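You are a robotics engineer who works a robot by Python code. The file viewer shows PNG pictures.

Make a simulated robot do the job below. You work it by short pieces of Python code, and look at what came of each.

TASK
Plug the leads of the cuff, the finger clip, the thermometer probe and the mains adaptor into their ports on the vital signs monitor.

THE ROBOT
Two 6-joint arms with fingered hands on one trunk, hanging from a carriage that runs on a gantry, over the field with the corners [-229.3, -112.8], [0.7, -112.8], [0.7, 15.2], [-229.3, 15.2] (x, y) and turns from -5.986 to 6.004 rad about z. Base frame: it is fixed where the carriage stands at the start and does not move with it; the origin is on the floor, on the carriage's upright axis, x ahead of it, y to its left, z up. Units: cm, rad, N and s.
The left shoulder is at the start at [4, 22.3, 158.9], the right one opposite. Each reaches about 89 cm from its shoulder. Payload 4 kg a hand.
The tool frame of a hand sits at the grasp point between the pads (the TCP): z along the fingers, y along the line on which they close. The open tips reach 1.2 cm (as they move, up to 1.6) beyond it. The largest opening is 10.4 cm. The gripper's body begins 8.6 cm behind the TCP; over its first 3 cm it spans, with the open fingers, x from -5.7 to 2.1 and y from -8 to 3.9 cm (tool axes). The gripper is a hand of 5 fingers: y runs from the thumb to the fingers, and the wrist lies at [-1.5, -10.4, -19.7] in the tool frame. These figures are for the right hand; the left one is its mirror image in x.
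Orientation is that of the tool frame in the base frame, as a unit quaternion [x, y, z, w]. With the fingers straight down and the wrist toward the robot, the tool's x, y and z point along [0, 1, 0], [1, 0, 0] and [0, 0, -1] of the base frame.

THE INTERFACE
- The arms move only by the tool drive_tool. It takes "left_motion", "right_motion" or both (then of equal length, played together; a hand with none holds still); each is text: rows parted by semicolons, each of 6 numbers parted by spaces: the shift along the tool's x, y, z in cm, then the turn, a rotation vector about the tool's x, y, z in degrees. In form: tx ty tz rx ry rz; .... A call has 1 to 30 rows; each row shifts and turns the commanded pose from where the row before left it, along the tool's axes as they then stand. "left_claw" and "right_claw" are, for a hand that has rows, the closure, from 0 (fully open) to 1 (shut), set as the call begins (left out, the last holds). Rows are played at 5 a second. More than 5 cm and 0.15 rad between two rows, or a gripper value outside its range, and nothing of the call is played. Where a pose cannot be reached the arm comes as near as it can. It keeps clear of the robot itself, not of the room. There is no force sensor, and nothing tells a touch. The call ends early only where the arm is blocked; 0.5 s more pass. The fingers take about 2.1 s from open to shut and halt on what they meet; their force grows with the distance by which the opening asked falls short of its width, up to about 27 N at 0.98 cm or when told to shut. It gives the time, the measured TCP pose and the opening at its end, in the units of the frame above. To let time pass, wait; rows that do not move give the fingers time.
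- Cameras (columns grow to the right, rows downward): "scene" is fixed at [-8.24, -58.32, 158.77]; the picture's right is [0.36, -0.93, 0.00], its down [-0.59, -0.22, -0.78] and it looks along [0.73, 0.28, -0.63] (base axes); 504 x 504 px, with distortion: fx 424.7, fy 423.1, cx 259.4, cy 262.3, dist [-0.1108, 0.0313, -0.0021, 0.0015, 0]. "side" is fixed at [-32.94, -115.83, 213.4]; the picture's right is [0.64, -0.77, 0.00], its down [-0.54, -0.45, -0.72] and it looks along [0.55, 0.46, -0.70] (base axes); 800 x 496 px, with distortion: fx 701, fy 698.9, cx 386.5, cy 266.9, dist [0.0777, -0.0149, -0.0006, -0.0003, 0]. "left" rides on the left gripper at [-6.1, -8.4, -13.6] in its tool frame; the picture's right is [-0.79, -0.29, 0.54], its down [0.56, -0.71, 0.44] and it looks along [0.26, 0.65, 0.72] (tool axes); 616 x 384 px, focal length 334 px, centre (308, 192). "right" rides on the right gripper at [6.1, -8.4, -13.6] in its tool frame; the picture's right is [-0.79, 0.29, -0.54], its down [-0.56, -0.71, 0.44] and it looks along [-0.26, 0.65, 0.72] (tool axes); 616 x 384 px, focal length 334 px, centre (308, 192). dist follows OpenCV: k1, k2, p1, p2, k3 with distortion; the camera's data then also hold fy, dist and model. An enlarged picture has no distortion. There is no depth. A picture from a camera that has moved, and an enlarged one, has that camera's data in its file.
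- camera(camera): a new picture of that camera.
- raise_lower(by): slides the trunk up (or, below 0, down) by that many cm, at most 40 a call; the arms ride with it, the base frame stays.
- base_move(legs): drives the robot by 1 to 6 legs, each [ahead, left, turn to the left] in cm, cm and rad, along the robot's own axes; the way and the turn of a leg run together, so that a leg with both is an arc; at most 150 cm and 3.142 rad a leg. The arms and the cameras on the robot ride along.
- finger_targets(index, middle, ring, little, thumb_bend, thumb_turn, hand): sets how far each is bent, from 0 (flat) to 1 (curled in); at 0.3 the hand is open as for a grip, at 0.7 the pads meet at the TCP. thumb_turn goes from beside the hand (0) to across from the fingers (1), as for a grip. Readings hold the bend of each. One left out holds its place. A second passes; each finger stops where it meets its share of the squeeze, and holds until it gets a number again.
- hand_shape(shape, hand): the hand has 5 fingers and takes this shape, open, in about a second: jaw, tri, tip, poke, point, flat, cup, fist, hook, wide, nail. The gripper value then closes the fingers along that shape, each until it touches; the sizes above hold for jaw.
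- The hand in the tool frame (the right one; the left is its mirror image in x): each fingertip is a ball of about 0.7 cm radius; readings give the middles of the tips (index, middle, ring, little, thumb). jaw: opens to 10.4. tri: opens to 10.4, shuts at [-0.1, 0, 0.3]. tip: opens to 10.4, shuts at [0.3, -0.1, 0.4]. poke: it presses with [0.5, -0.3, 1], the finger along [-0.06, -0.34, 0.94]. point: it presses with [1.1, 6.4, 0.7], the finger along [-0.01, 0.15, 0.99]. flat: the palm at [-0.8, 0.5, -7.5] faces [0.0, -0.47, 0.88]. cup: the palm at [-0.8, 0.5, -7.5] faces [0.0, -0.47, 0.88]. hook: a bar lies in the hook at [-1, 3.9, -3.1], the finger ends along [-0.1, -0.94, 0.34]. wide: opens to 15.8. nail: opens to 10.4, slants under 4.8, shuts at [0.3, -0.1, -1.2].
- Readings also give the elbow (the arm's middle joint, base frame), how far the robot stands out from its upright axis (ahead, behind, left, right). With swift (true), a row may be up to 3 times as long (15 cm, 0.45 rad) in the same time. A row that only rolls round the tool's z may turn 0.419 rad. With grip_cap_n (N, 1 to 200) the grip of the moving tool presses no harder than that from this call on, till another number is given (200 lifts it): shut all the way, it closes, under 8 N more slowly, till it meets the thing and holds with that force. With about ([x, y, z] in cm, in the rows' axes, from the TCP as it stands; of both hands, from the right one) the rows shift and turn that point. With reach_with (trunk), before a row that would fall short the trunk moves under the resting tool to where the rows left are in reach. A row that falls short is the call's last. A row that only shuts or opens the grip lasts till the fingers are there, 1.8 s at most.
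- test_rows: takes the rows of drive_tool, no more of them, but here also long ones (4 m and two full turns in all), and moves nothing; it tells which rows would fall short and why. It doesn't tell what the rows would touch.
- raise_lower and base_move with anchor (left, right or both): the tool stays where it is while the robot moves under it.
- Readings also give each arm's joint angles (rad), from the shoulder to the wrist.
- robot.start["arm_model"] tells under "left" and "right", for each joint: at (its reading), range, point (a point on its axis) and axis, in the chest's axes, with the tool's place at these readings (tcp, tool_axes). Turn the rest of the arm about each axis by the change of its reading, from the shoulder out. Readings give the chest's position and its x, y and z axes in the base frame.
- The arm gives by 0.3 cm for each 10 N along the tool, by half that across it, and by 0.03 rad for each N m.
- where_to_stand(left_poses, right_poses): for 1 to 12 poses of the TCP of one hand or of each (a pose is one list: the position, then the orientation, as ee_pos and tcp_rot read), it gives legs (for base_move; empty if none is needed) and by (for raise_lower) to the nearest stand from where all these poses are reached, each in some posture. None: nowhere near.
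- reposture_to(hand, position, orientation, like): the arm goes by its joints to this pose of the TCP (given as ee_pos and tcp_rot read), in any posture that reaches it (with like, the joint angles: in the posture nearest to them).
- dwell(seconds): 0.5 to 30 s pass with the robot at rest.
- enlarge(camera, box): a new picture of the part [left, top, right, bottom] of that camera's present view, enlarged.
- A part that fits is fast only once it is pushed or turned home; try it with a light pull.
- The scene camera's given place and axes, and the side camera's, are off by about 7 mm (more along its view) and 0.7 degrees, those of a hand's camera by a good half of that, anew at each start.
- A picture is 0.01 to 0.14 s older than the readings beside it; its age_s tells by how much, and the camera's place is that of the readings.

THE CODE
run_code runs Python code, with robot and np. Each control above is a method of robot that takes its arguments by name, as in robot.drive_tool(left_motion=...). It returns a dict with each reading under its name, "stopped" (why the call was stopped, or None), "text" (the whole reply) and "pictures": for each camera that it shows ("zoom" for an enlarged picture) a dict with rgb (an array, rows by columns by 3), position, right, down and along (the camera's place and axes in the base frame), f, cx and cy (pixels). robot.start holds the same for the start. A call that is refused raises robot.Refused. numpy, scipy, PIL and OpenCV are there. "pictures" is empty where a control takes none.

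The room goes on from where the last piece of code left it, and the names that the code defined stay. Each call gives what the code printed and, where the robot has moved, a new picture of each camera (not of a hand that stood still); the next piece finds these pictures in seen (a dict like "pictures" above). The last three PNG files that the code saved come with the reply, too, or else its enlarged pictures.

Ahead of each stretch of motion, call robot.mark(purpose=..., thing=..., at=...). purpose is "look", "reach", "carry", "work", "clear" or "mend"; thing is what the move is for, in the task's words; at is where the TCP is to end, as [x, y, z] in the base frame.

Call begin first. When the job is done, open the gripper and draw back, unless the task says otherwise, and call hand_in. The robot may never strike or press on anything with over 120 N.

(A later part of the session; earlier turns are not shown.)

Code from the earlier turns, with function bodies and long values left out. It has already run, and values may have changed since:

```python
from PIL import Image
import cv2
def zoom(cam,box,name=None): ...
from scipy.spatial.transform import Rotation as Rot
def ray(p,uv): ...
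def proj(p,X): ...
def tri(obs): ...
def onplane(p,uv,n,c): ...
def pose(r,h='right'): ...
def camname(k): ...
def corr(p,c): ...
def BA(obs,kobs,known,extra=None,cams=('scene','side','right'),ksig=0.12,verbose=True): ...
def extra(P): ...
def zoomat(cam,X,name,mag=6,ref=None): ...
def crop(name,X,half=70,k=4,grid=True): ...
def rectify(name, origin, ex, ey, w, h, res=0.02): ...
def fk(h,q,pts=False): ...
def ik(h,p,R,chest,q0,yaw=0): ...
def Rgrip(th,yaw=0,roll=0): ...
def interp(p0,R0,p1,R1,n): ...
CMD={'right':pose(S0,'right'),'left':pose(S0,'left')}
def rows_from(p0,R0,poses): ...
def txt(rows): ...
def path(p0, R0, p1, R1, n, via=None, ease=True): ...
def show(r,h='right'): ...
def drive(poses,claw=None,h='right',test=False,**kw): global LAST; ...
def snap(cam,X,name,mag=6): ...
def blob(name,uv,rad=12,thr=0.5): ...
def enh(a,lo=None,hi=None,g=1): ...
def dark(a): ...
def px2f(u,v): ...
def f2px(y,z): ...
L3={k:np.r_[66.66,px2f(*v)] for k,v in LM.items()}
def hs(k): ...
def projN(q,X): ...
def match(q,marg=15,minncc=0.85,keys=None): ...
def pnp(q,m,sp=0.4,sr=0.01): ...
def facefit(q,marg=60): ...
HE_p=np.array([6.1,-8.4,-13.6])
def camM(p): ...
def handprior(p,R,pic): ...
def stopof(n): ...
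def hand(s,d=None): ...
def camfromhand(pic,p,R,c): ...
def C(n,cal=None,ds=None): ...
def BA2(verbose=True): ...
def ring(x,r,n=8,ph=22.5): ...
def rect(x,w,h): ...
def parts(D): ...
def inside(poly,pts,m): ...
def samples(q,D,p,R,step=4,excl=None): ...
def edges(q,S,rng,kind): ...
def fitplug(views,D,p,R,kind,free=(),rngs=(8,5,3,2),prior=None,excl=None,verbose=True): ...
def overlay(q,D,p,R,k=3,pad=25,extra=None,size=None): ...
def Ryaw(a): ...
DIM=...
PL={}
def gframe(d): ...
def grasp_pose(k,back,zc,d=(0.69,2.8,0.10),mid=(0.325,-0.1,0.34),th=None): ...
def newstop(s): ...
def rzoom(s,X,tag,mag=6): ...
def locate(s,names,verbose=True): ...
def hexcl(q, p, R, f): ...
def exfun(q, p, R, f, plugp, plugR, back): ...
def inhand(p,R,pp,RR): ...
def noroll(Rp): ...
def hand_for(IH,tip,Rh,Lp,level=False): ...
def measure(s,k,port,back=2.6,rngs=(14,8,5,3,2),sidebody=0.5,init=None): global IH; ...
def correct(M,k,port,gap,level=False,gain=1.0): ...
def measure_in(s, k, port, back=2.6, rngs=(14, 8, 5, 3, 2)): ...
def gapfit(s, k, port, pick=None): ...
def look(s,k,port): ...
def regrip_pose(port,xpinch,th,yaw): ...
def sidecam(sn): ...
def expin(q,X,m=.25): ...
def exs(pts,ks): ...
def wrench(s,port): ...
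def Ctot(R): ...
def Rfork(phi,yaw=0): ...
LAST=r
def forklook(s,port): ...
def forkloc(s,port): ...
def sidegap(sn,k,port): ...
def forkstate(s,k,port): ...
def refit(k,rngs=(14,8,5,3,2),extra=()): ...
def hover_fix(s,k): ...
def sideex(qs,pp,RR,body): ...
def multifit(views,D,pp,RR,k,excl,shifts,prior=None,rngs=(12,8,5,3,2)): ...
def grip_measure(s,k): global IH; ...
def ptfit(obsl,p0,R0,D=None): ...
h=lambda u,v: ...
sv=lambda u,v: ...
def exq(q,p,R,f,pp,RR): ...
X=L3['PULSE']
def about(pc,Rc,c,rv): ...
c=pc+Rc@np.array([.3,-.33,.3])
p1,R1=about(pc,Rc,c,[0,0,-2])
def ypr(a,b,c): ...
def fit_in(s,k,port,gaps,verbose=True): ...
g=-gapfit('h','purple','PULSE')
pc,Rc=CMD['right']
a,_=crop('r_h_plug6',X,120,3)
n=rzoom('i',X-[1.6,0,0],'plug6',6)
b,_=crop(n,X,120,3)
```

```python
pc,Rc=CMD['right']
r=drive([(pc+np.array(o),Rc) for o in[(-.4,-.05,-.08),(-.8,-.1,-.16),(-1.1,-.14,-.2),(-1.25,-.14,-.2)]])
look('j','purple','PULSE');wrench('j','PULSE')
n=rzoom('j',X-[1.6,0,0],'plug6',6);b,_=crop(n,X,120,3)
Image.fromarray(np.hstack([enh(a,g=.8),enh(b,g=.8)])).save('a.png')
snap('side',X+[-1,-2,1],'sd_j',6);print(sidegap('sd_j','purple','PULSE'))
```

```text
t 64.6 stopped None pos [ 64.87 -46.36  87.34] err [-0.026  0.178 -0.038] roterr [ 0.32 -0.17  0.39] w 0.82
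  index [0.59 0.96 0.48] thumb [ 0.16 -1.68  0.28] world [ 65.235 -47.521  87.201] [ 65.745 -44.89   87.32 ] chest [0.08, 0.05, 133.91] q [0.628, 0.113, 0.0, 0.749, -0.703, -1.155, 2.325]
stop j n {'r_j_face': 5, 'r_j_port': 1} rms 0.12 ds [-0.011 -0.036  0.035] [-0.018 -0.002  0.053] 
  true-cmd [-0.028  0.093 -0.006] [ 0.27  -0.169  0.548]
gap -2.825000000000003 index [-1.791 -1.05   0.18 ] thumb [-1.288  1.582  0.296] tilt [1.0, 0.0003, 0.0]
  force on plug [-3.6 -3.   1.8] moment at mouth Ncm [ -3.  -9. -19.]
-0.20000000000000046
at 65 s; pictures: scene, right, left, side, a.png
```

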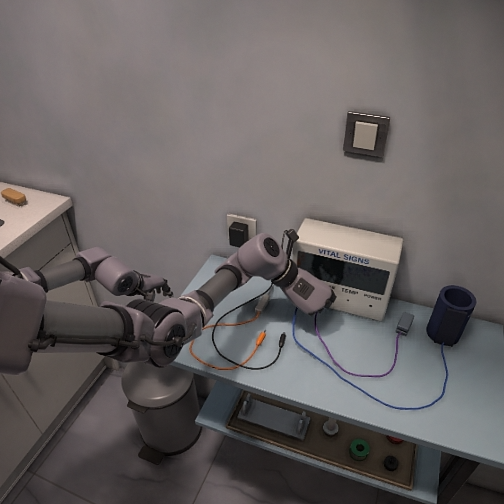

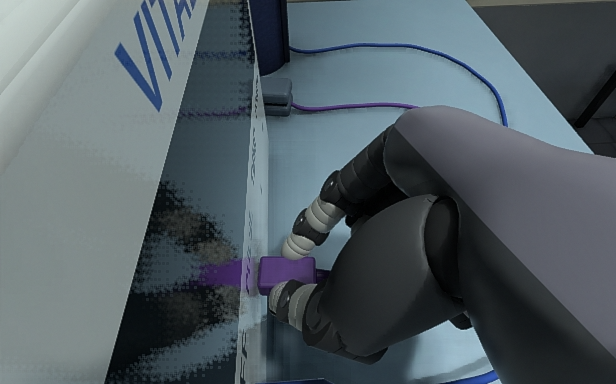

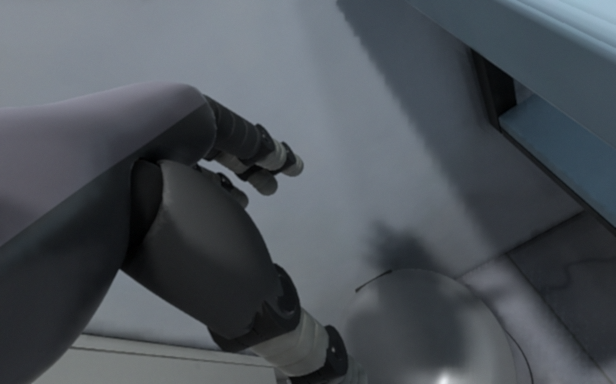

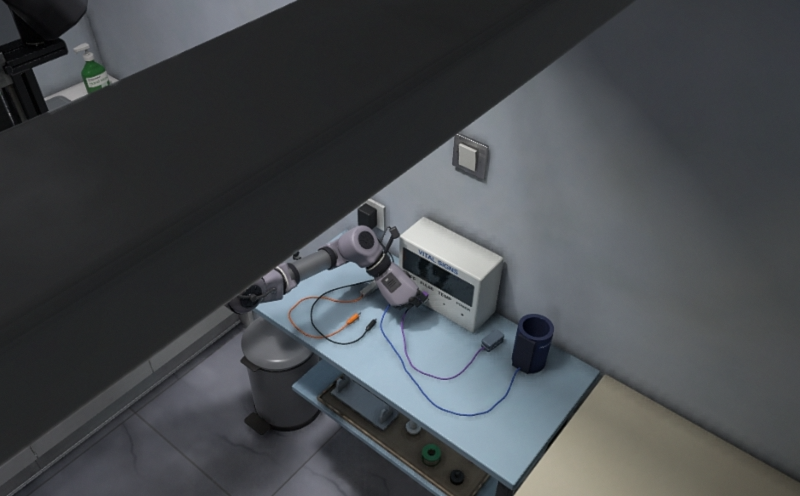

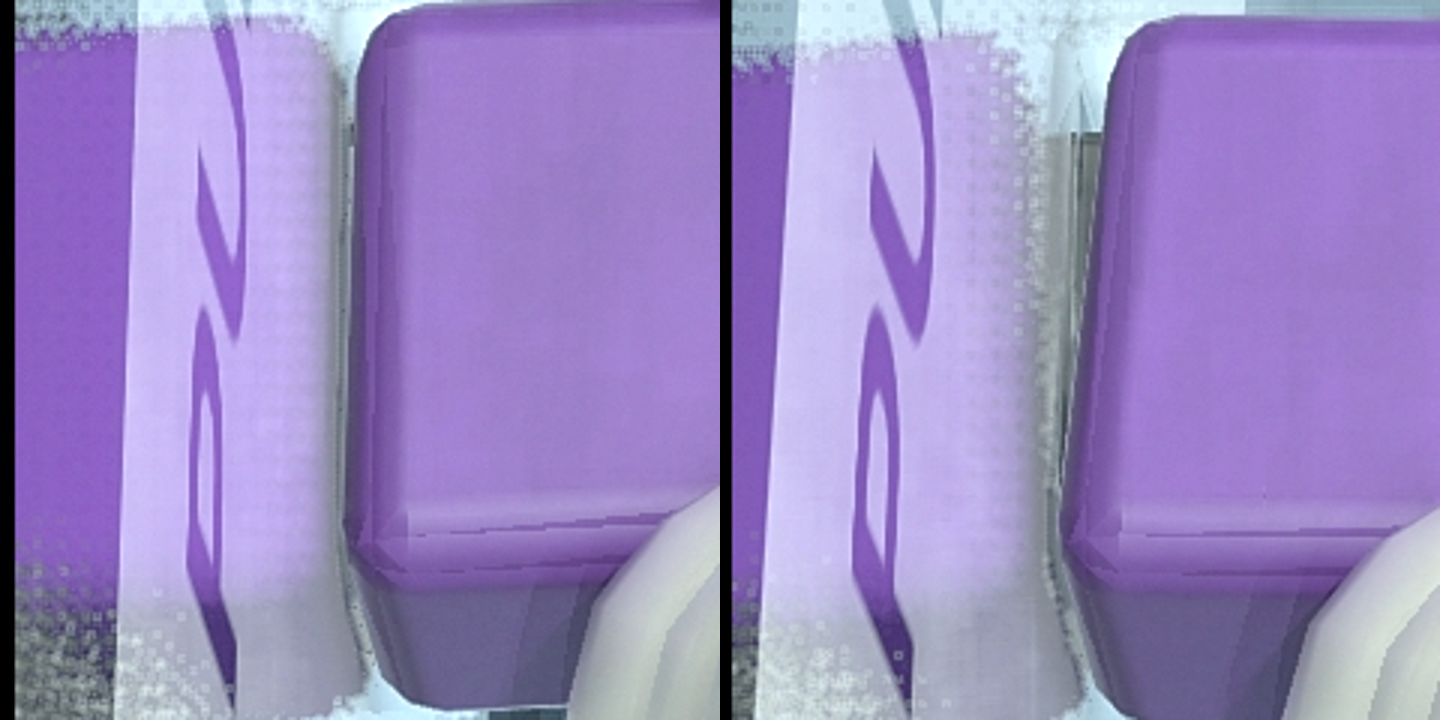

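```python
pc,Rc=CMD['right']
ph=pc+[1.08,.13,.18]
c=ph+Rc@np.array([.3,-.33,.3]);p1,R1=about(ph,Rc,c,[0,0,6])
pu=p1+[-0.95,-.17,-.2]
r=drive([(pc+(ph-pc)*s,Rc) for s in(.4,.8,1)]+[(ph,Rc)]+path(ph,Rc,pu,R1,4,ease=False))
look('k','purple','PULSE');wrench('k','PULSE')
n=rzoom('k',X-[1.6,0,0],'plug6',6);b,_=crop(n,X,120,3)
Image.fromarray(np.hstack([enh(a,g=.8),enh(b,g=.8)])).save('a.png')
snap('side',X+[-1,-2,1],'sd_k',6);print(sidegap('sd_k','purple','PULSE'))
```

```text
t 66.7 stopped None pos [ 64.76 -46.63  87.2 ] err [-0.285  0.001 -0.158] roterr [ 0.28 -0.07  0.08] w 0.8
  index [0.59 0.96 0.48] thumb [ 0.27 -1.6   0.29] world [ 65.238 -47.749  87.062] [ 65.556 -45.187  87.224] chest [0.07, 0.03, 133.9] q [0.581, 0.133, 0.0, 0.829, -0.66, -1.11, 2.218]
stop k n {'r_k_face': 8, 'r_k_plug': 1, 'r_k_port': 1} rms 0.23 ds [0.072 0.072 0.062] [ 0.014 -0.077  0.049] 
  true-cmd [-0.211  0.042  0.008] [ 0.215 -0.114  0.204]
gap -0.04500000000000032 index [-1.712 -1.152  0.175] thumb [-1.399  1.411  0.335] tilt [1.0, 0.0002, -0.0001]
  force on plug [4.2 0.3 1.8] moment at mouth Ncm [-1. -8. -6.]
-0.17000000000000043
at 67 s; pictures: scene, right, side, a.png
```

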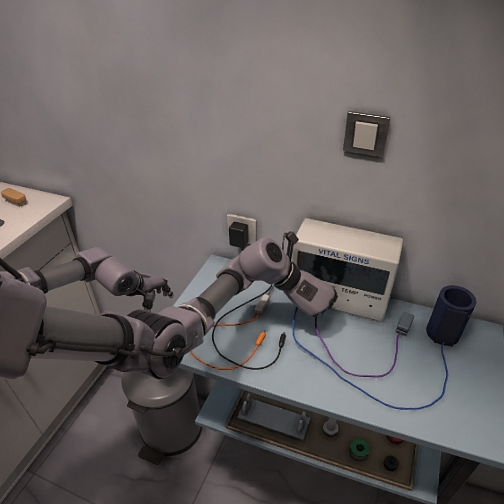

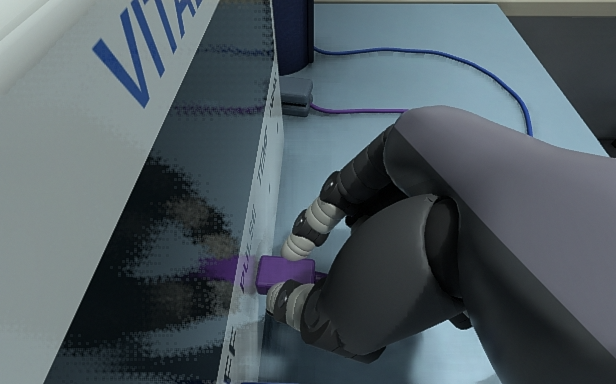

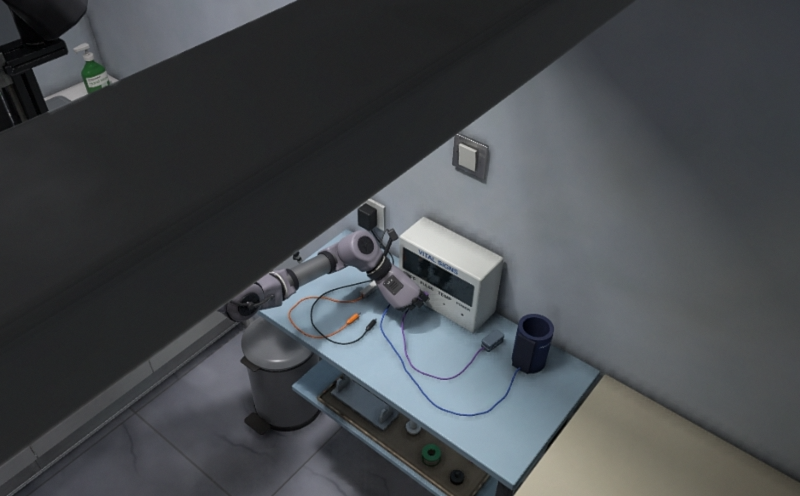

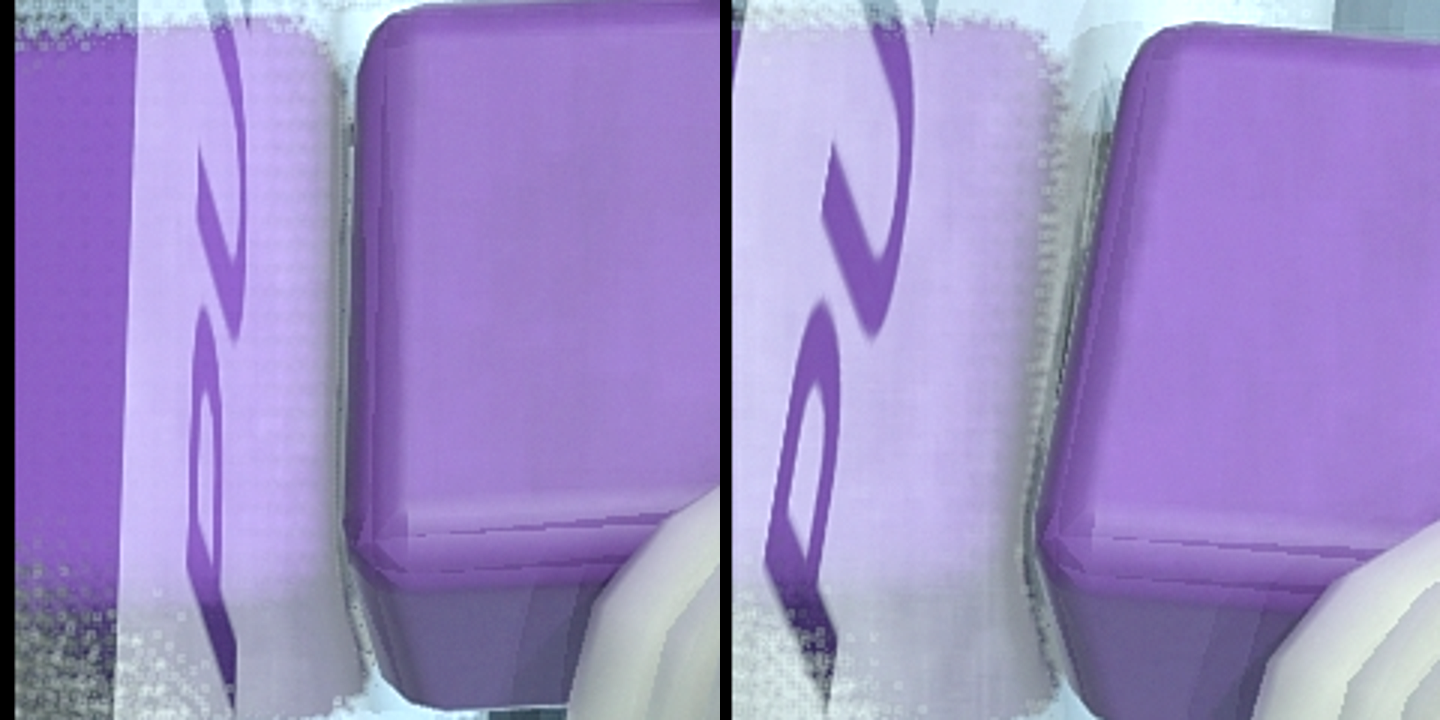

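```python
pc,Rc=CMD['right']
r=drive([(pc+np.array(o),Rc) for o in[(.25,-.12,-.02),(.5,-.2,-.04)]])
look('l','purple','PULSE');wrench('l','PULSE')
n=rzoom('l',X-[1.6,0,0],'plug6',6);b,_=crop(n,X,120,3)
Image.fromarray(np.hstack([enh(a,g=.8),enh(b,g=.8)])).save('a.png')
snap('side',X+[-1,-2,1],'sd_l',6);print(sidegap('sd_l','purple','PULSE'))
```

```text
t 67.4 stopped None pos [ 65.   -46.83  87.11] err [-0.545  0.001 -0.208] roterr [0.28 0.18 0.2 ] w 0.83
  index [0.61 0.81 0.39] thumb [ 0.03 -1.63  0.33] world [ 65.486 -47.801  87.066] [ 65.633 -45.298  86.967] chest [-0.14, 0.06, 133.85] q [0.599, 0.134, 0.0, 0.801, -0.661, -1.1, 2.218]
stop l n {'r_l_face': 8, 'r_l_plug': 1, 'r_l_port': 1} rms 0.24 ds [0.02  0.075 0.105] [ 0.002 -0.086  0.078] 
  true-cmd [-0.586  0.116 -0.04 ] [0.25  0.167 0.305]
gap -0.08000000000000035 index [-1.58  -1.13   0.181] thumb [-1.438  1.373  0.081] tilt [1.0, -0.0002, -0.0013]
  force on plug [20.  -3.4  4.7] moment at mouth Ncm [ -3. -12.  -2.]
-0.17000000000000043
at 67 s; pictures: scene, side, a.png
```

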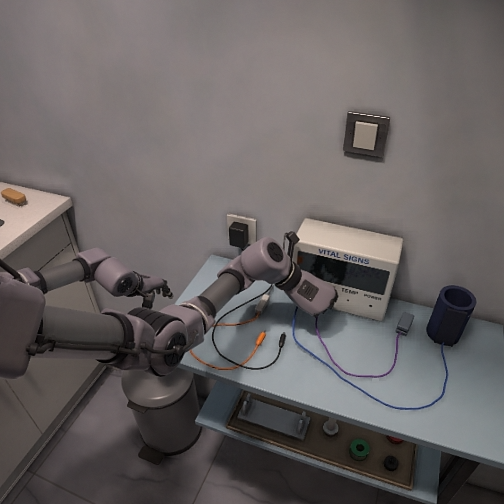

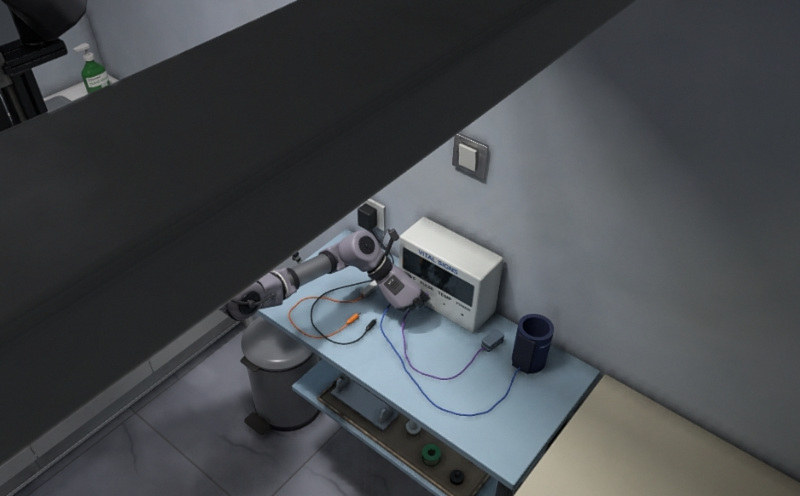

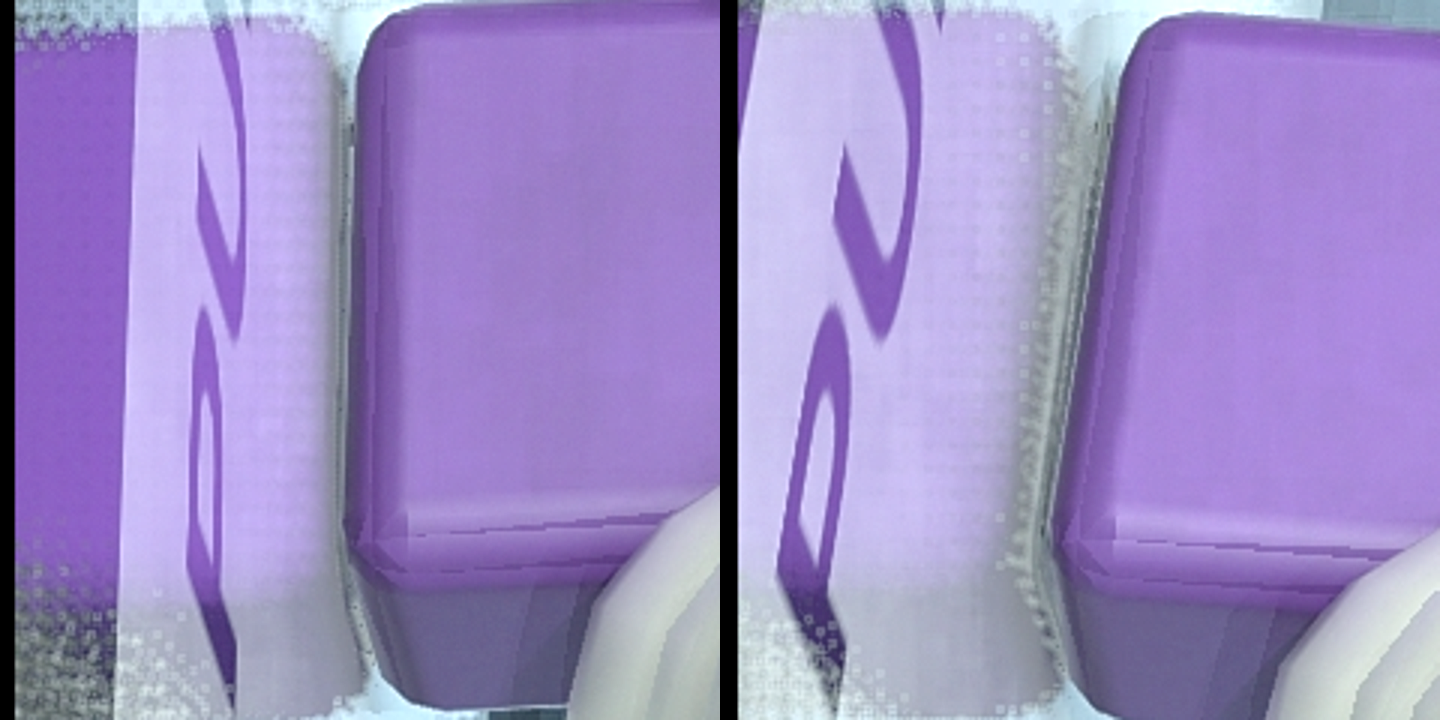

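```python
pc,Rc=CMD['right']
r=drive([(pc+np.array(o),Rc) for o in[(.2,.04,.1),(.42,.06,.16)]])
look('m','purple','PULSE');wrench('m','PULSE')
o=fit_in('m','purple','PULSE',[.03])
b,_=crop('r_m_plug6',X,120,3)
Image.fromarray(np.hstack([enh(a,g=.8),enh(b,g=.8)])).save('a.png')
print(sidegap('sd_m','purple','PULSE'))
```

```text
t 68.2 stopped None pos [ 65.14 -46.69  87.32] err [-0.825  0.081 -0.158] roterr [0.28 0.18 0.2 ] w 0.83
  index [0.61 0.81 0.39] thumb [-0.2  -1.55  0.3 ] world [ 65.626 -47.661  87.276] [ 65.553 -45.174  87.069] chest [-0.16, 0.04, 133.85] q [0.611, 0.133, 0.0, 0.784, -0.663, -1.096, 2.224]
stop m n {'r_m_face': 8, 'r_m_plug': 1, 'r_m_port': 2} rms 0.23 ds [ 0.029 -0.043  0.026] [ 0.016 -0.079  0.067] 
  true-cmd [-0.682 -0.048 -0.075] [0.3   0.108 0.172]
gap -0.08500000000000035 index [-1.259 -1.235  0.305] thumb [-1.33   1.253  0.099] tilt [1.0, -0.0002, -0.0017]
  force on plug [24.4  5.8  5.9] moment at mouth Ncm [-10.  -3.  -8.]
  score 116 shoulder-port [-0.051  0.029  0.123] ypr [ 1.4 -1.8 -2.5]
  score 116 shoulder-port [-0.051  0.028  0.122] ypr [ 1.4 -1.8 -2.6]
  score 115 shoulder-port [-0.051  0.029  0.123] ypr [ 1.4 -1.7 -2.6]
  index [-1.232 -1.243  0.165] thumb [-1.249  1.252  0.07 ]
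-2.1600000000000024
at 68 s; pictures: scene, right, side, a.png
```

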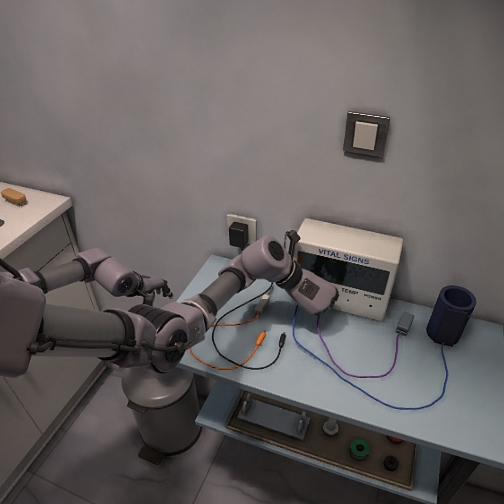

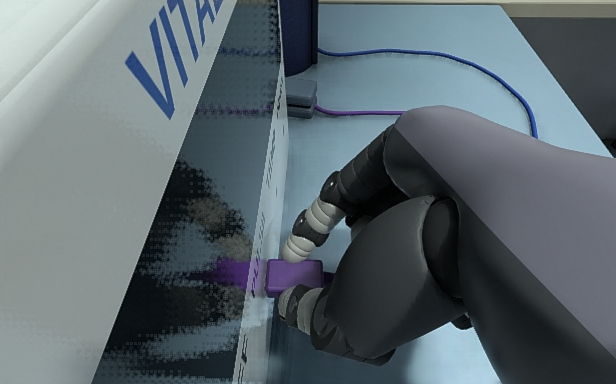

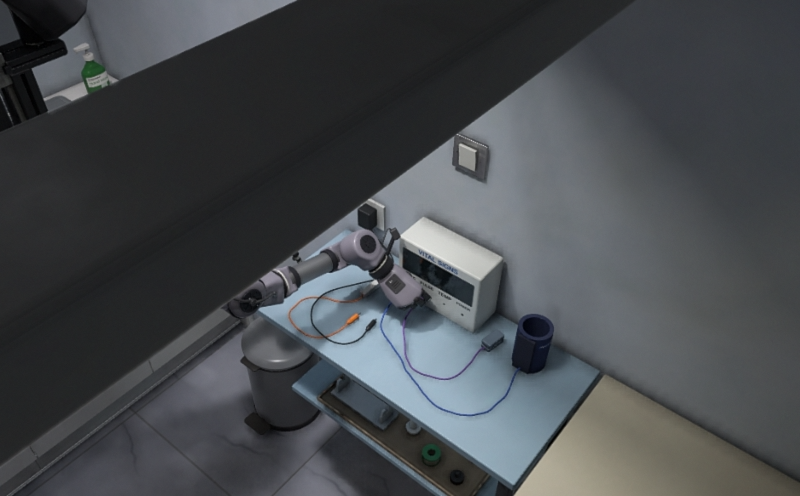

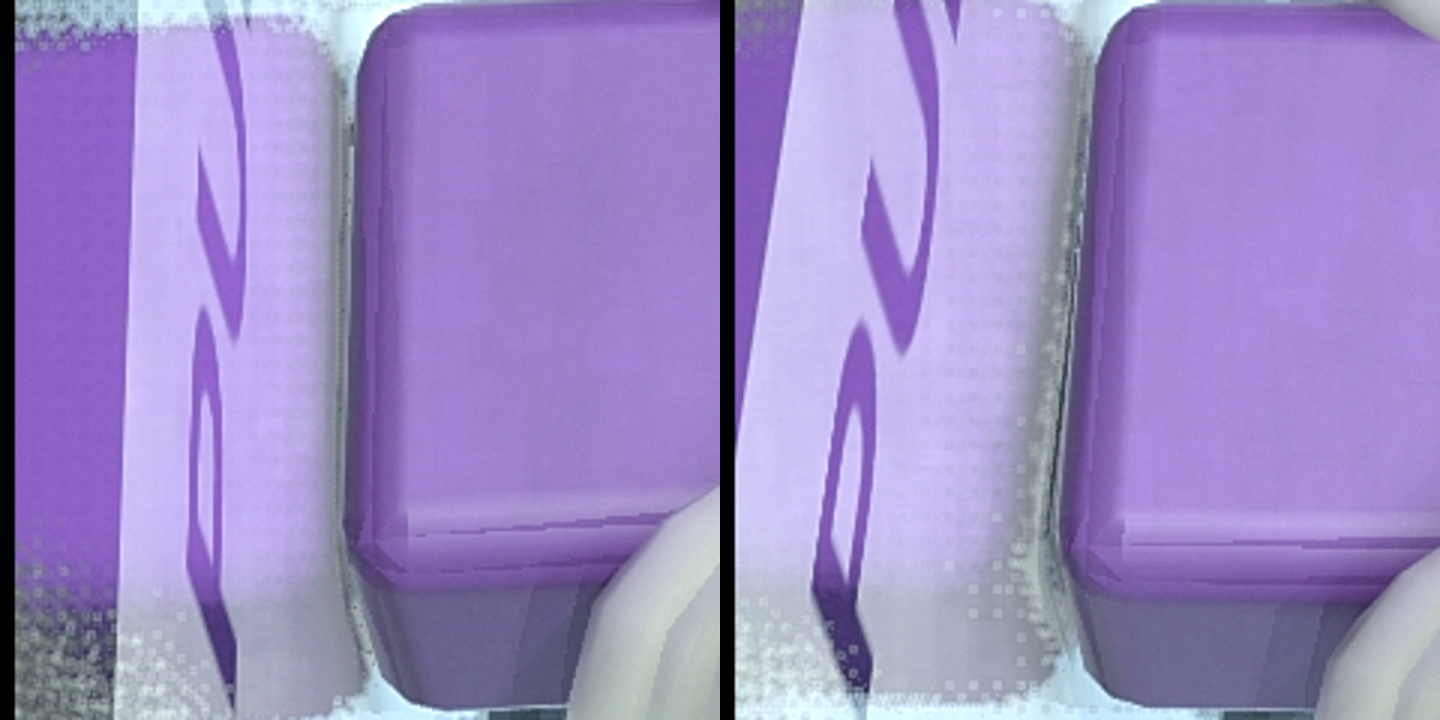

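```python
po,Ro=refit('orange');pk,Rk=refit('black')
zoom('side',[270,215,450,375],'sd_map');zoom('scene',[170,230,350,410],'sc_map')
zoom('side',[340,290,600,450],'sd_map2')
def topview(n,c=[56,-42,82.35],w=52,h=40,res=.05):
    im=rectify(n,c,[0,-1,0],[-1,0,0],w,h,res).copy()
    for y in range(int(c[1]-w/2),int(c[1]+w/2)+1):
        if y%5==0:
            u=int((c[1]+w/2-y)/res);cv2.line(im,(u,0),(u,10),(255,255,0),1);cv2.putText(im,str(y),(u-14,24),0,.45,(255,255,0),1)
    for x in range(int(c[0]-h/2),int(c[0]+h/2)+1):
        if x%5==0:
            v=int((c[0]+h/2-x)/res);cv2.line(im,(0,v),(10,v),(255,255,0),1);cv2.putText(im,str(x),(12,v+4),0,.45,(255,255,0),1)
    return im
Image.fromarray(topview('sd_map',[57,-37,82.35],48,40)).save('a.png')
Image.fromarray(topview('sc_map',[57,-37,82.35],48,40)).save('b.png')
Image.fromarray(topview('r_left',[57,-37,82.35],48,40)).save('c.png')
```

```text
orange n 125 med 0.25 p [ 53.435 -35.383  82.658] ypr [-2.52  0.23  8.27] sd [0.029 0.02  0.039] [3.06 0.81 0.45] {}
moved [ 0.048  0.049 -0.061]
black n 109 med 0.16 p [ 54.691 -39.953  82.71 ] ypr [ 7.64 -0.1   1.27] sd [0.025 0.016 0.033] [2.59 0.72 0.3 ] {}
moved [-0.002  0.01  -0.011]
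sd_map (499, 800, 3) 2182.8 482.1 162.0
sc_map (504, 504, 3) 1163.0 250.7 89.1
sd_map2 (499, 800, 3) 2169.8 143.7 -68.9
at 68 s; pictures: a.png, b.png, c.png
```

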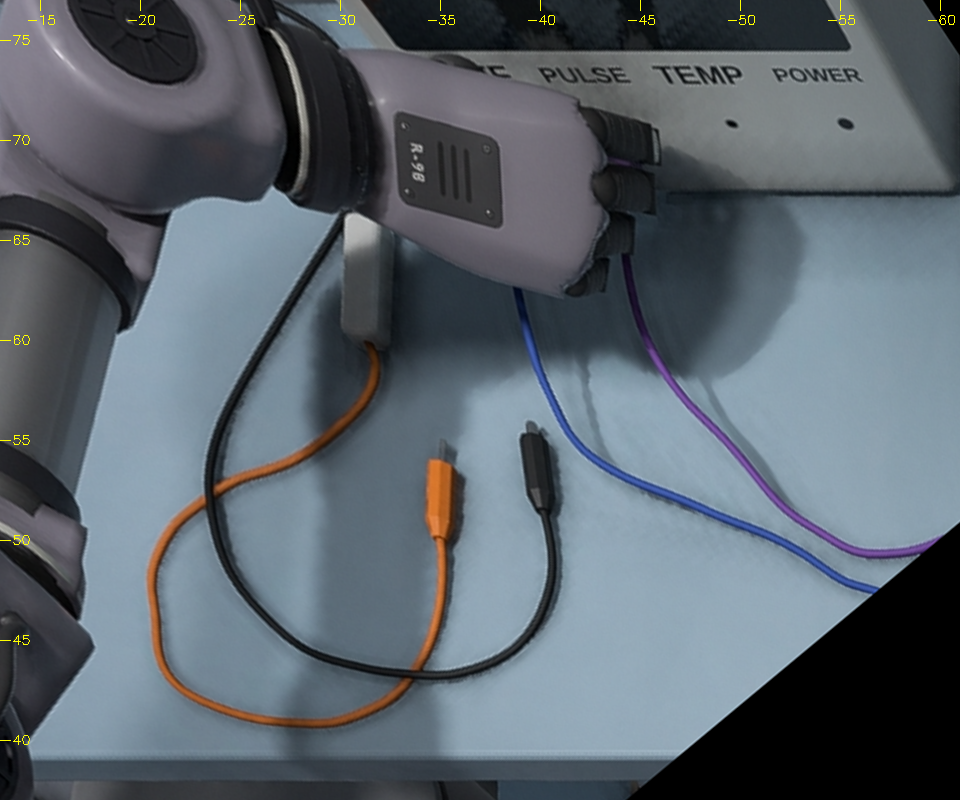

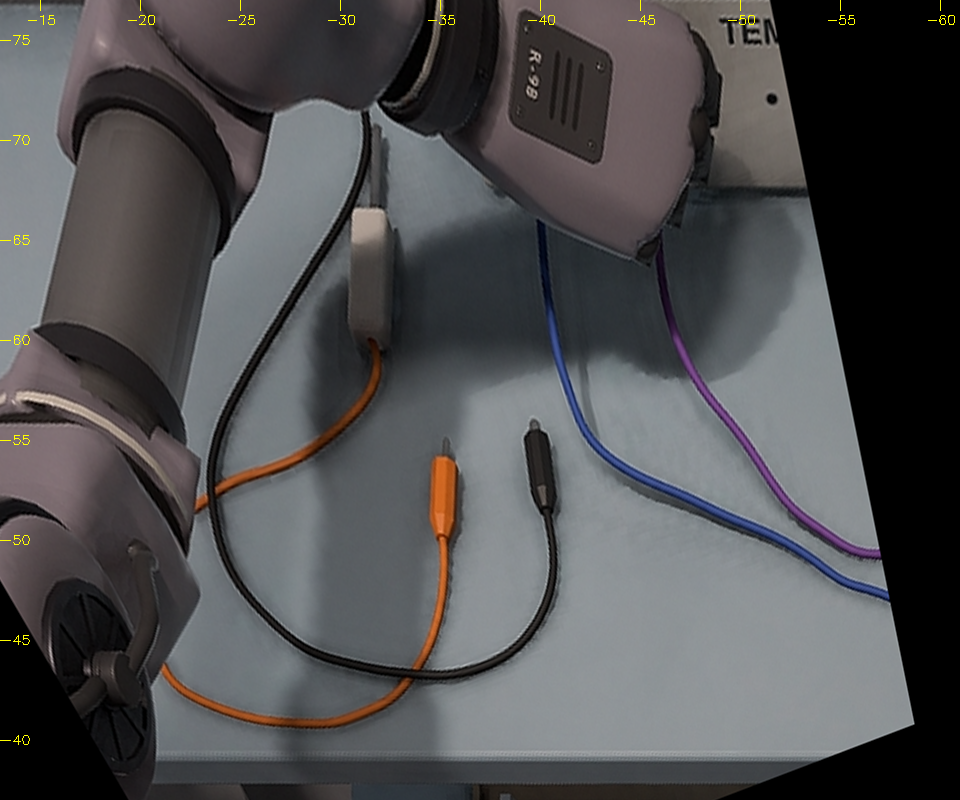

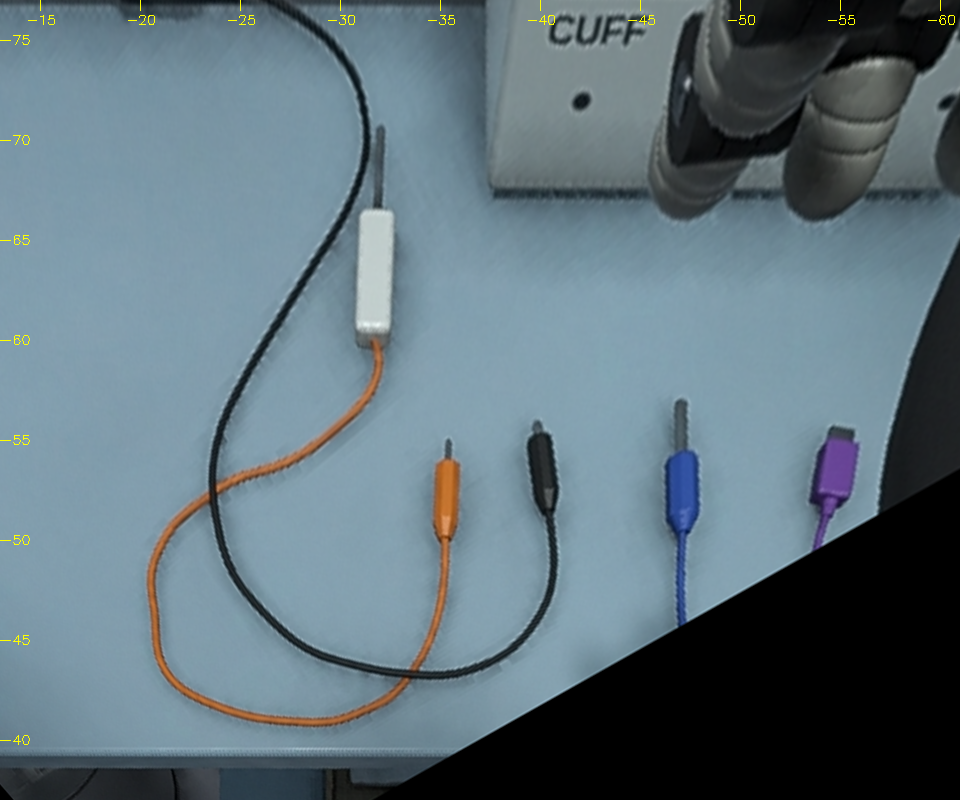

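```python
pc,Rc=CMD['right']
p1=pc+[-.7,-.03,-.08]
robot.mark(purpose="clear",thing="plug of the finger clip's lead",at=(p1+[-1.5,0,3]).round(2).tolist())
r=drive([(pc+[-.45,-.03,-.08],Rc),(p1,Rc),(p1,Rc),(p1,Rc),(p1+[-.3,0,1.0],Rc),(p1+[-.8,0,2.2],Rc),(p1+[-1.6,0,3.2],Rc)],claw=0.69)
newstop('n');ns=[rzoom('n',X+[0,-2,2],'face',2.2),rzoom('n',X-[1.2,0,0],'plug',6)];locate('n',ns[:1])
snap('side',X+[-1,-2,1],'sd_n',6);qs=sidecam('sd_n');q=C(ns[1])
_,pp,RR=fitplug([q,qs],DIM['purple'],X-[.04,0,0],np.eye(3),'purple',rngs=(10,6,4,2),excl={0:lambda p,k:k==1,1:lambda p,k:k==1})
print(pp-X)
Image.fromarray(np.hstack([overlay(q,DIM['purple'],pp,RR,size=700,pad=40),overlay(qs,DIM['purple'],pp,RR,size=700,pad=40)])).save('a.png')
```

```text
t 70.2 stopped None pos [ 63.64 -46.98  90.44] err [-0.025 -0.179 -0.158] roterr [ 0.17 -0.05  0.05] w 3.47
  index [0.67 2.2  0.4 ] thumb [-0.05 -2.48  0.29] world [ 63.808 -49.306  90.328] [ 64.417 -44.609  90.344] chest [0.02, -0.06, 133.79] q [0.532, 0.145, 0.0, 1.018, -0.609, -1.222, 2.126]
stop n n {'r_n_face': 9} rms 0.2 ds [0.037 0.068 0.057] [-0.003 -0.043  0.045] 
  true-cmd [ 0.015 -0.134 -0.078] [ 0.19  -0.043  0.141]
purple n 208 med 0.21 p [ 66.976 -46.556  87.106] ypr [ 1.66 -0.76 -0.03] sd [0.004 0.008 0.022] [0.43 0.33 0.13] {}
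[-0.051 -0.001  0.052]
at 70 s; pictures: scene, right, side, a.png
```

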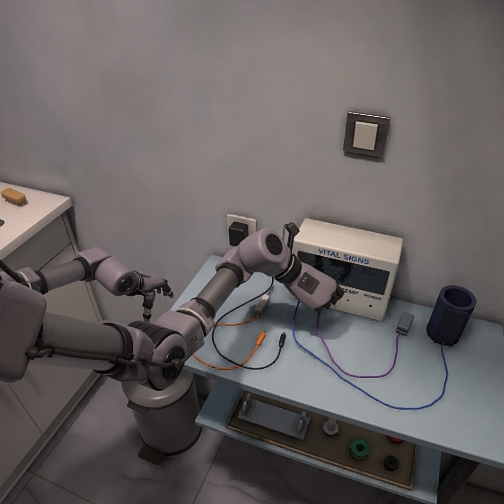

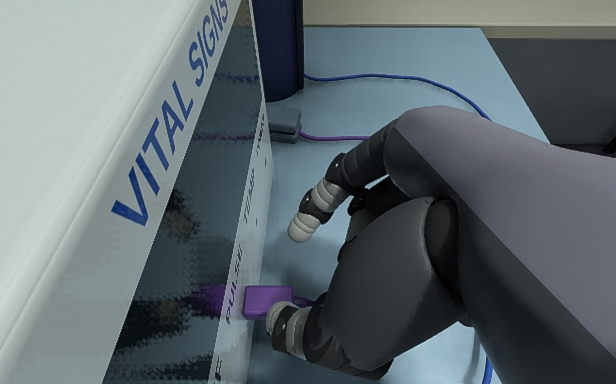

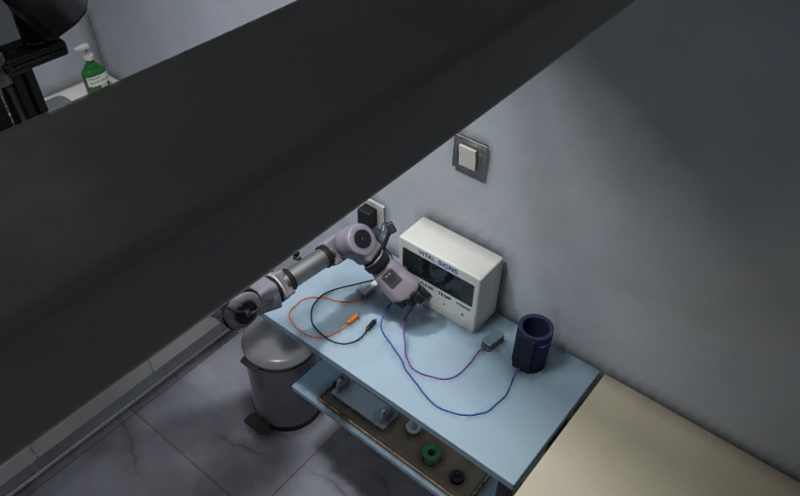

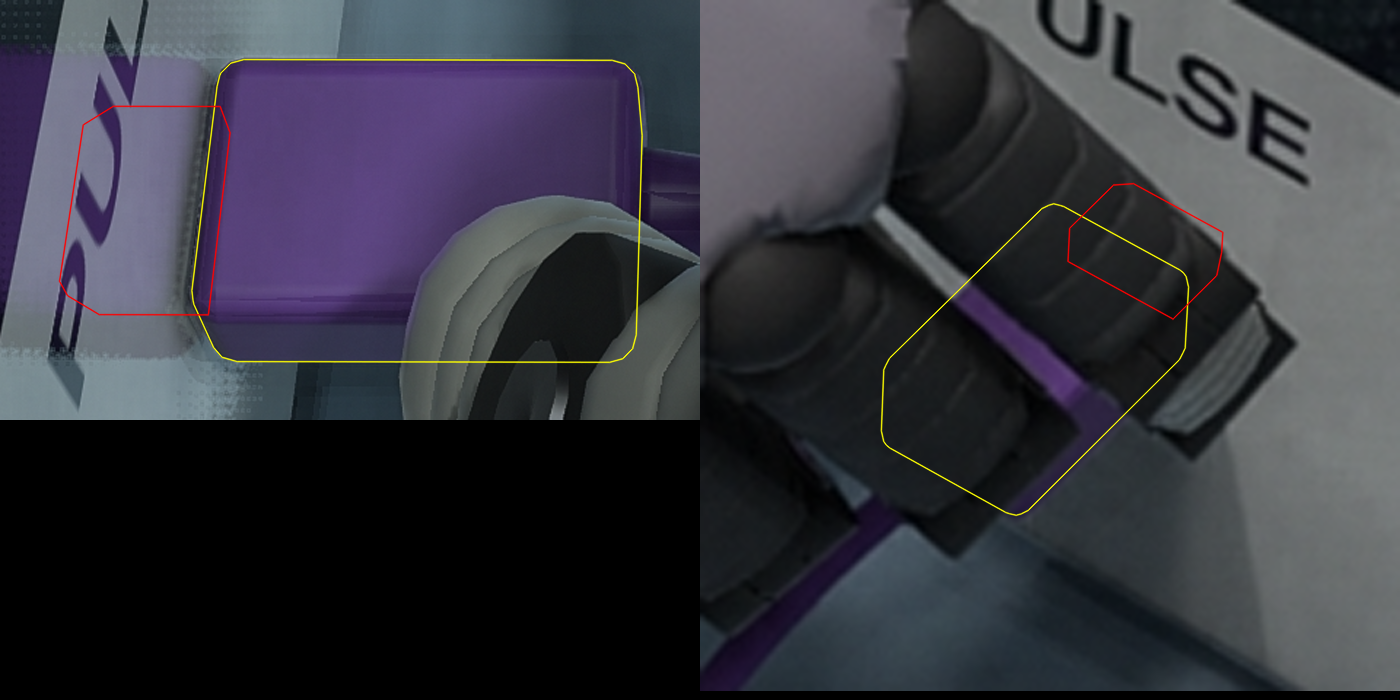

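```python
PL['orange']=(np.array([53.385,-35.434,82.715]),Ryaw(-2.35))
pg,Rg=grasp_pose('orange',1.85,82.96,d=(0.64,2.35,0.13),mid=(0.32,-0.2,0.37),th=36)
for n,t in(('littleDIP',[-5.06,-.23,-4.6]),('littlePIP',[-5.5,1.77,-4.6]),('index',[.7,2.2,.4]),('thumb',[-.05,-2.5,.28])): print(n,Rg@t+pg)
robot.mark(purpose="reach",thing="plug of the thermometer probe's lead",at=pg.round(2).tolist())
pc,Rc=CMD['right']
pl=path(pc,Rc,pg+[0,0,1.5],Rg,12,via=[pc+[-4,3,1],pg+[0,0,7.5]])
r=drive(pl)
def hover_fix(s,k):
    newstop(s);ns=[rzoom(s,[67.03,-46,88.5],'face',2.2)];locate(s,ns)
    p,R=hand(s);f=np.array(LAST['right_fingertips'])
    n=rzoom(s,PL[k][0]-PL[k][1][:,0]*1.0,'plug',5);q=C(n)
    _,pp,RR=fitplug([q],DIM[k],*PL[k],k,rngs=(25,16,8,5,3,2),excl={0:hexcl(q,p,R,f)},prior=lambda p_,R_,D:np.repeat([(p_[2]-PL[k][0][2])/.01,R_[2,0]/.003],60))
    print('plug seen off by',pp-PL[k][0],'index',R@f[0]+p,'thumb',R@f[4]+p)
    Image.fromarray(overlay(q,DIM[k],pp,RR,size=700,pad=60)).save('a.png')
    return p,R,pp,RR
p,R,pp,RR=hover_fix('o','orange')
```

```text
littleDIP [ 44.547 -33.364  83.866]
littlePIP [ 43.648 -35.141  83.386]
index [ 51.166 -37.759  82.885]
thumb [ 51.851 -33.051  83.078]
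t 73.0 stopped None pos [ 50.95 -35.34  84.32] err [-0.07   0.086 -0.231] roterr [0.21 0.19 0.01] w 3.47
  index [0.67 2.2  0.4 ] thumb [-0.05 -2.48  0.29] world [ 51.073 -37.663  84.127] [ 51.781 -32.985  84.343] chest [0.0, -0.06, 133.8] q [0.099, -0.086, 0.0, 1.456, -0.815, -1.265, 2.236]
stop o n {'r_o_face': 8} rms 0.15 ds [ 0.077 -0.035  0.08 ] [-0.028 -0.051  0.102] 
  true-cmd [ 0.068  0.071 -0.109] [0.123 0.125 0.148]
orange n 217 med 0.65 p [ 53.338 -35.463  82.715] ypr [-1.68 -0.    1.37] sd [0.003 0.002 0.001] [5.56 0.17 0.06] {}
plug seen off by [-0.047 -0.029  0.   ] index [ 51.217 -37.678  84.253] thumb [ 51.914 -32.998  84.462]
at 73 s; pictures: scene, right, side, a.png
```

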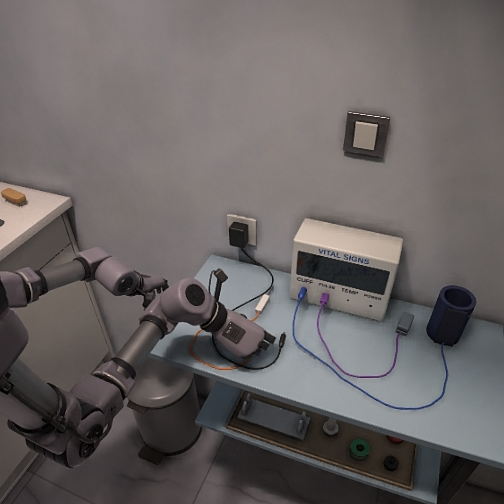

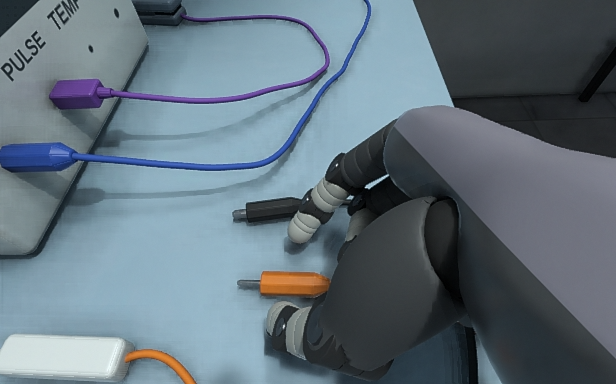

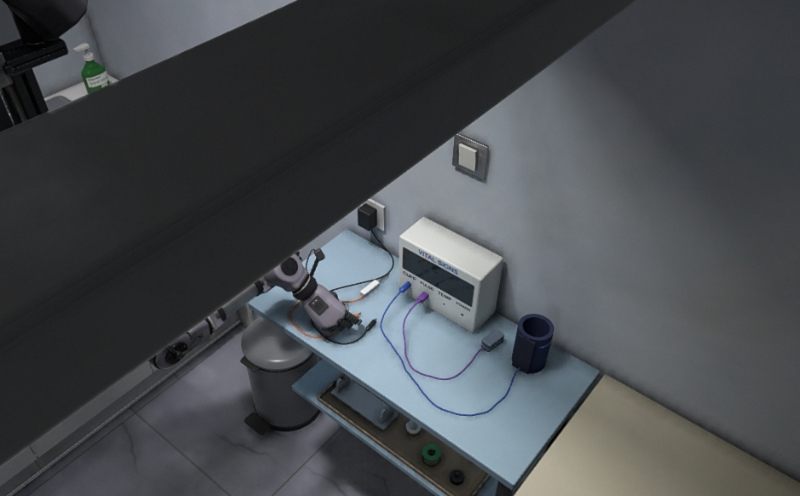

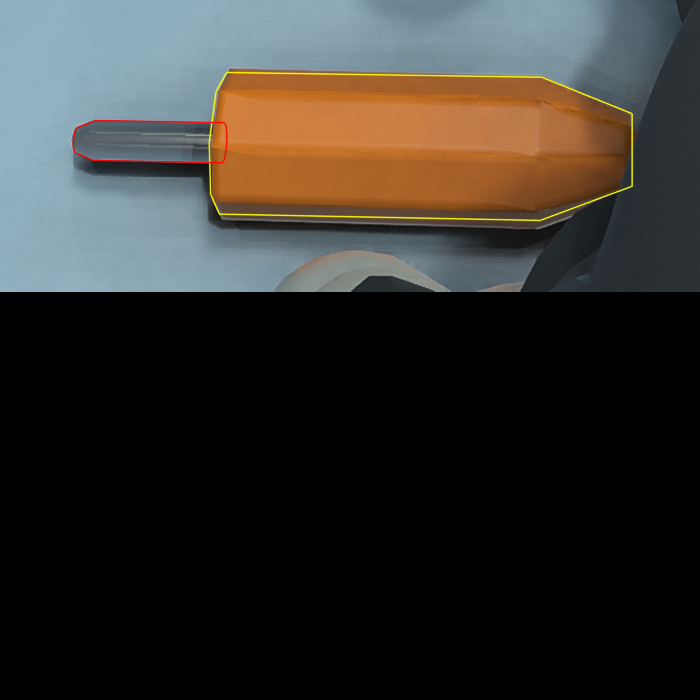

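```python
f=np.array(LAST['right_fingertips'])
D0=dict(DIM['orange'],w=1.2)
Dn,pp,RR=fitplug([C('r_o_plug'),C('r_U_orange'),C('r_ok'),C('sc_ok')],D0,*PL['orange'],'orange',free=('w','Lb','rp','Lp','cl','cr','Rt'),rngs=(8,5,3,2,2))
DIM['orange']=Dn;PL['orange']=(pp,Ryaw(Rot.from_matrix(RR).as_euler('ZYX',degrees=True)[0]))
pc,Rc=CMD['right']
r=drive(path(pc,Rc,pc+[-0.07,-0.08,-1.37],Rc,3))
r=drive([CMD['right']]*6,claw=1.0)
```

```text
orange n 651 med 0.23 p [ 53.327 -35.432  82.766] ypr [-2.45  0.15 -1.3 ] sd [0.004 0.002 0.006] [0.53 0.18 0.06] {'w': 1.196, 'Lb': 2.818, 'rp': 0.171, 'Lp': 1.335, 'cl': 0.154, 'cr': 0.057, 'Rt': 0.343}
t 73.8 stopped None pos [ 50.83 -35.58  83.14] err [-0.12  -0.074 -0.041] roterr [0.07 0.21 0.08] w 3.46
  index [0.67 2.2  0.4 ] thumb [-0.05 -2.48  0.29] world [ 50.956 -37.903  82.953] [ 51.658 -33.224  83.157] chest [0.0, -0.06, 133.8] q [0.093, -0.079, 0.0, 1.421, -0.817, -1.236, 2.267]
t 76.7 stopped None pos [ 50.95 -35.49  83.39] err [-0.     0.016  0.209] roterr [ 0.16 -0.17 -0.01] w 0.52
  index [0.65 0.31 0.19] thumb [-0.39 -1.1   0.11] world [ 51.468 -35.992  83.578] [ 51.029 -34.335  83.203] chest [0.04, -0.06, 133.8] q [0.094, -0.079, 0.0, 1.426, -0.817, -1.237, 2.265]
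at 77 s; pictures: scene, right, side
```

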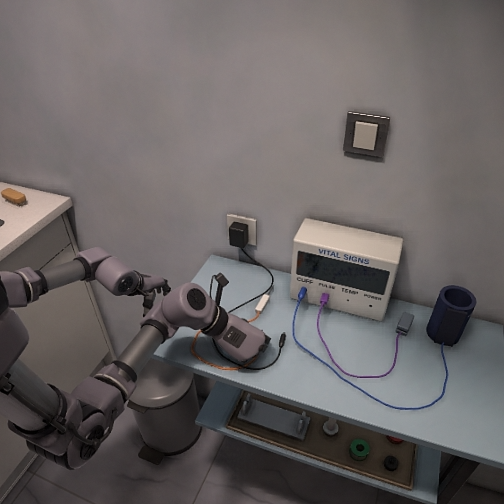

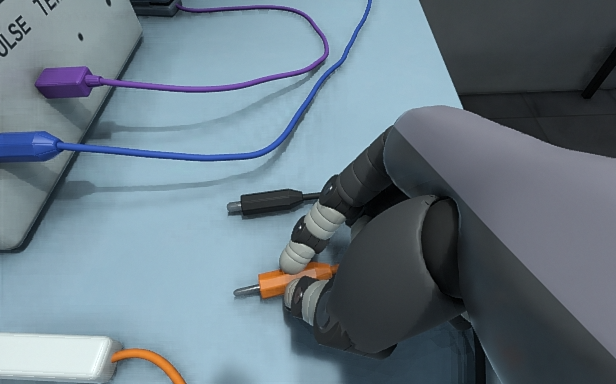

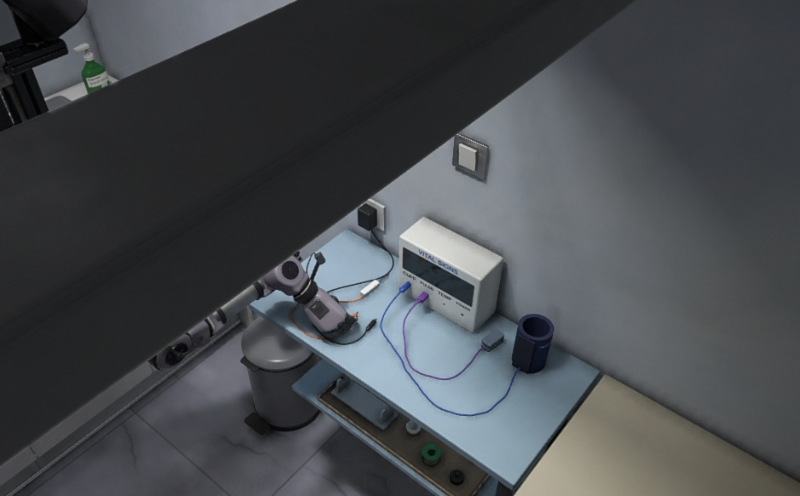

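```python
robot.mark(purpose="mend",thing="plug of the thermometer probe's lead",at=CMD['right'][0].round(2).tolist())
r=drive([CMD['right']]*3,claw=0.72)
newstop('p');ns=[rzoom('p',[67.03,-48,88.5],'face',2.2)];locate('p',ns)
p,R=hand('p');f=np.array(LAST['right_fingertips'])
n=rzoom('p',PL['orange'][0]-[1,0,0],'plug',5);q=C(n)
zp=lambda p_,R_,D:np.repeat([(p_[2]-82.75)/.01,R_[2,0]/.003],60)
pp,RR=multifit([q],DIM['orange'],*PL['orange'],'orange',{0:hexcl(q,p,R,f)},[((0,dy,0),a) for dy in(0,.3,.6) for a in(0,6,12,18)],prior=zp)
print('index',R@f[0]+p,'thumb',R@f[4]+p)
Image.fromarray(overlay(q,DIM['orange'],pp,RR,size=900,pad=90)).save('a.png')
```

```text
t 78.5 stopped None pos [ 50.92 -35.49  83.  ] err [-0.03   0.016 -0.181] roterr [0.16 0.08 0.12] w 2.95
  index [0.71 2.1  0.41] thumb [-0.01 -2.32  0.28] world [ 51.112 -37.73   82.836] [ 51.726 -33.297  83.035] chest [0.01, -0.06, 133.79] q [0.094, -0.077, 0.0, 1.421, -0.817, -1.236, 2.265]
stop p n {'r_p_face': 2} rms 0.31 ds [ 0.037  0.006 -0.003] [ 0.043 -0.01   0.04 ] 
  true-cmd [-0.004 -0.018 -0.067] [0.199 0.142 0.084]
score 276 [ 53.282 -35.34   82.75 ] [ 4.391 -0.003  1.576]
index [ 51.137 -37.764  82.948] thumb [ 51.754 -33.331  83.15 ]
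at 79 s; pictures: scene, right, side, a.png
```

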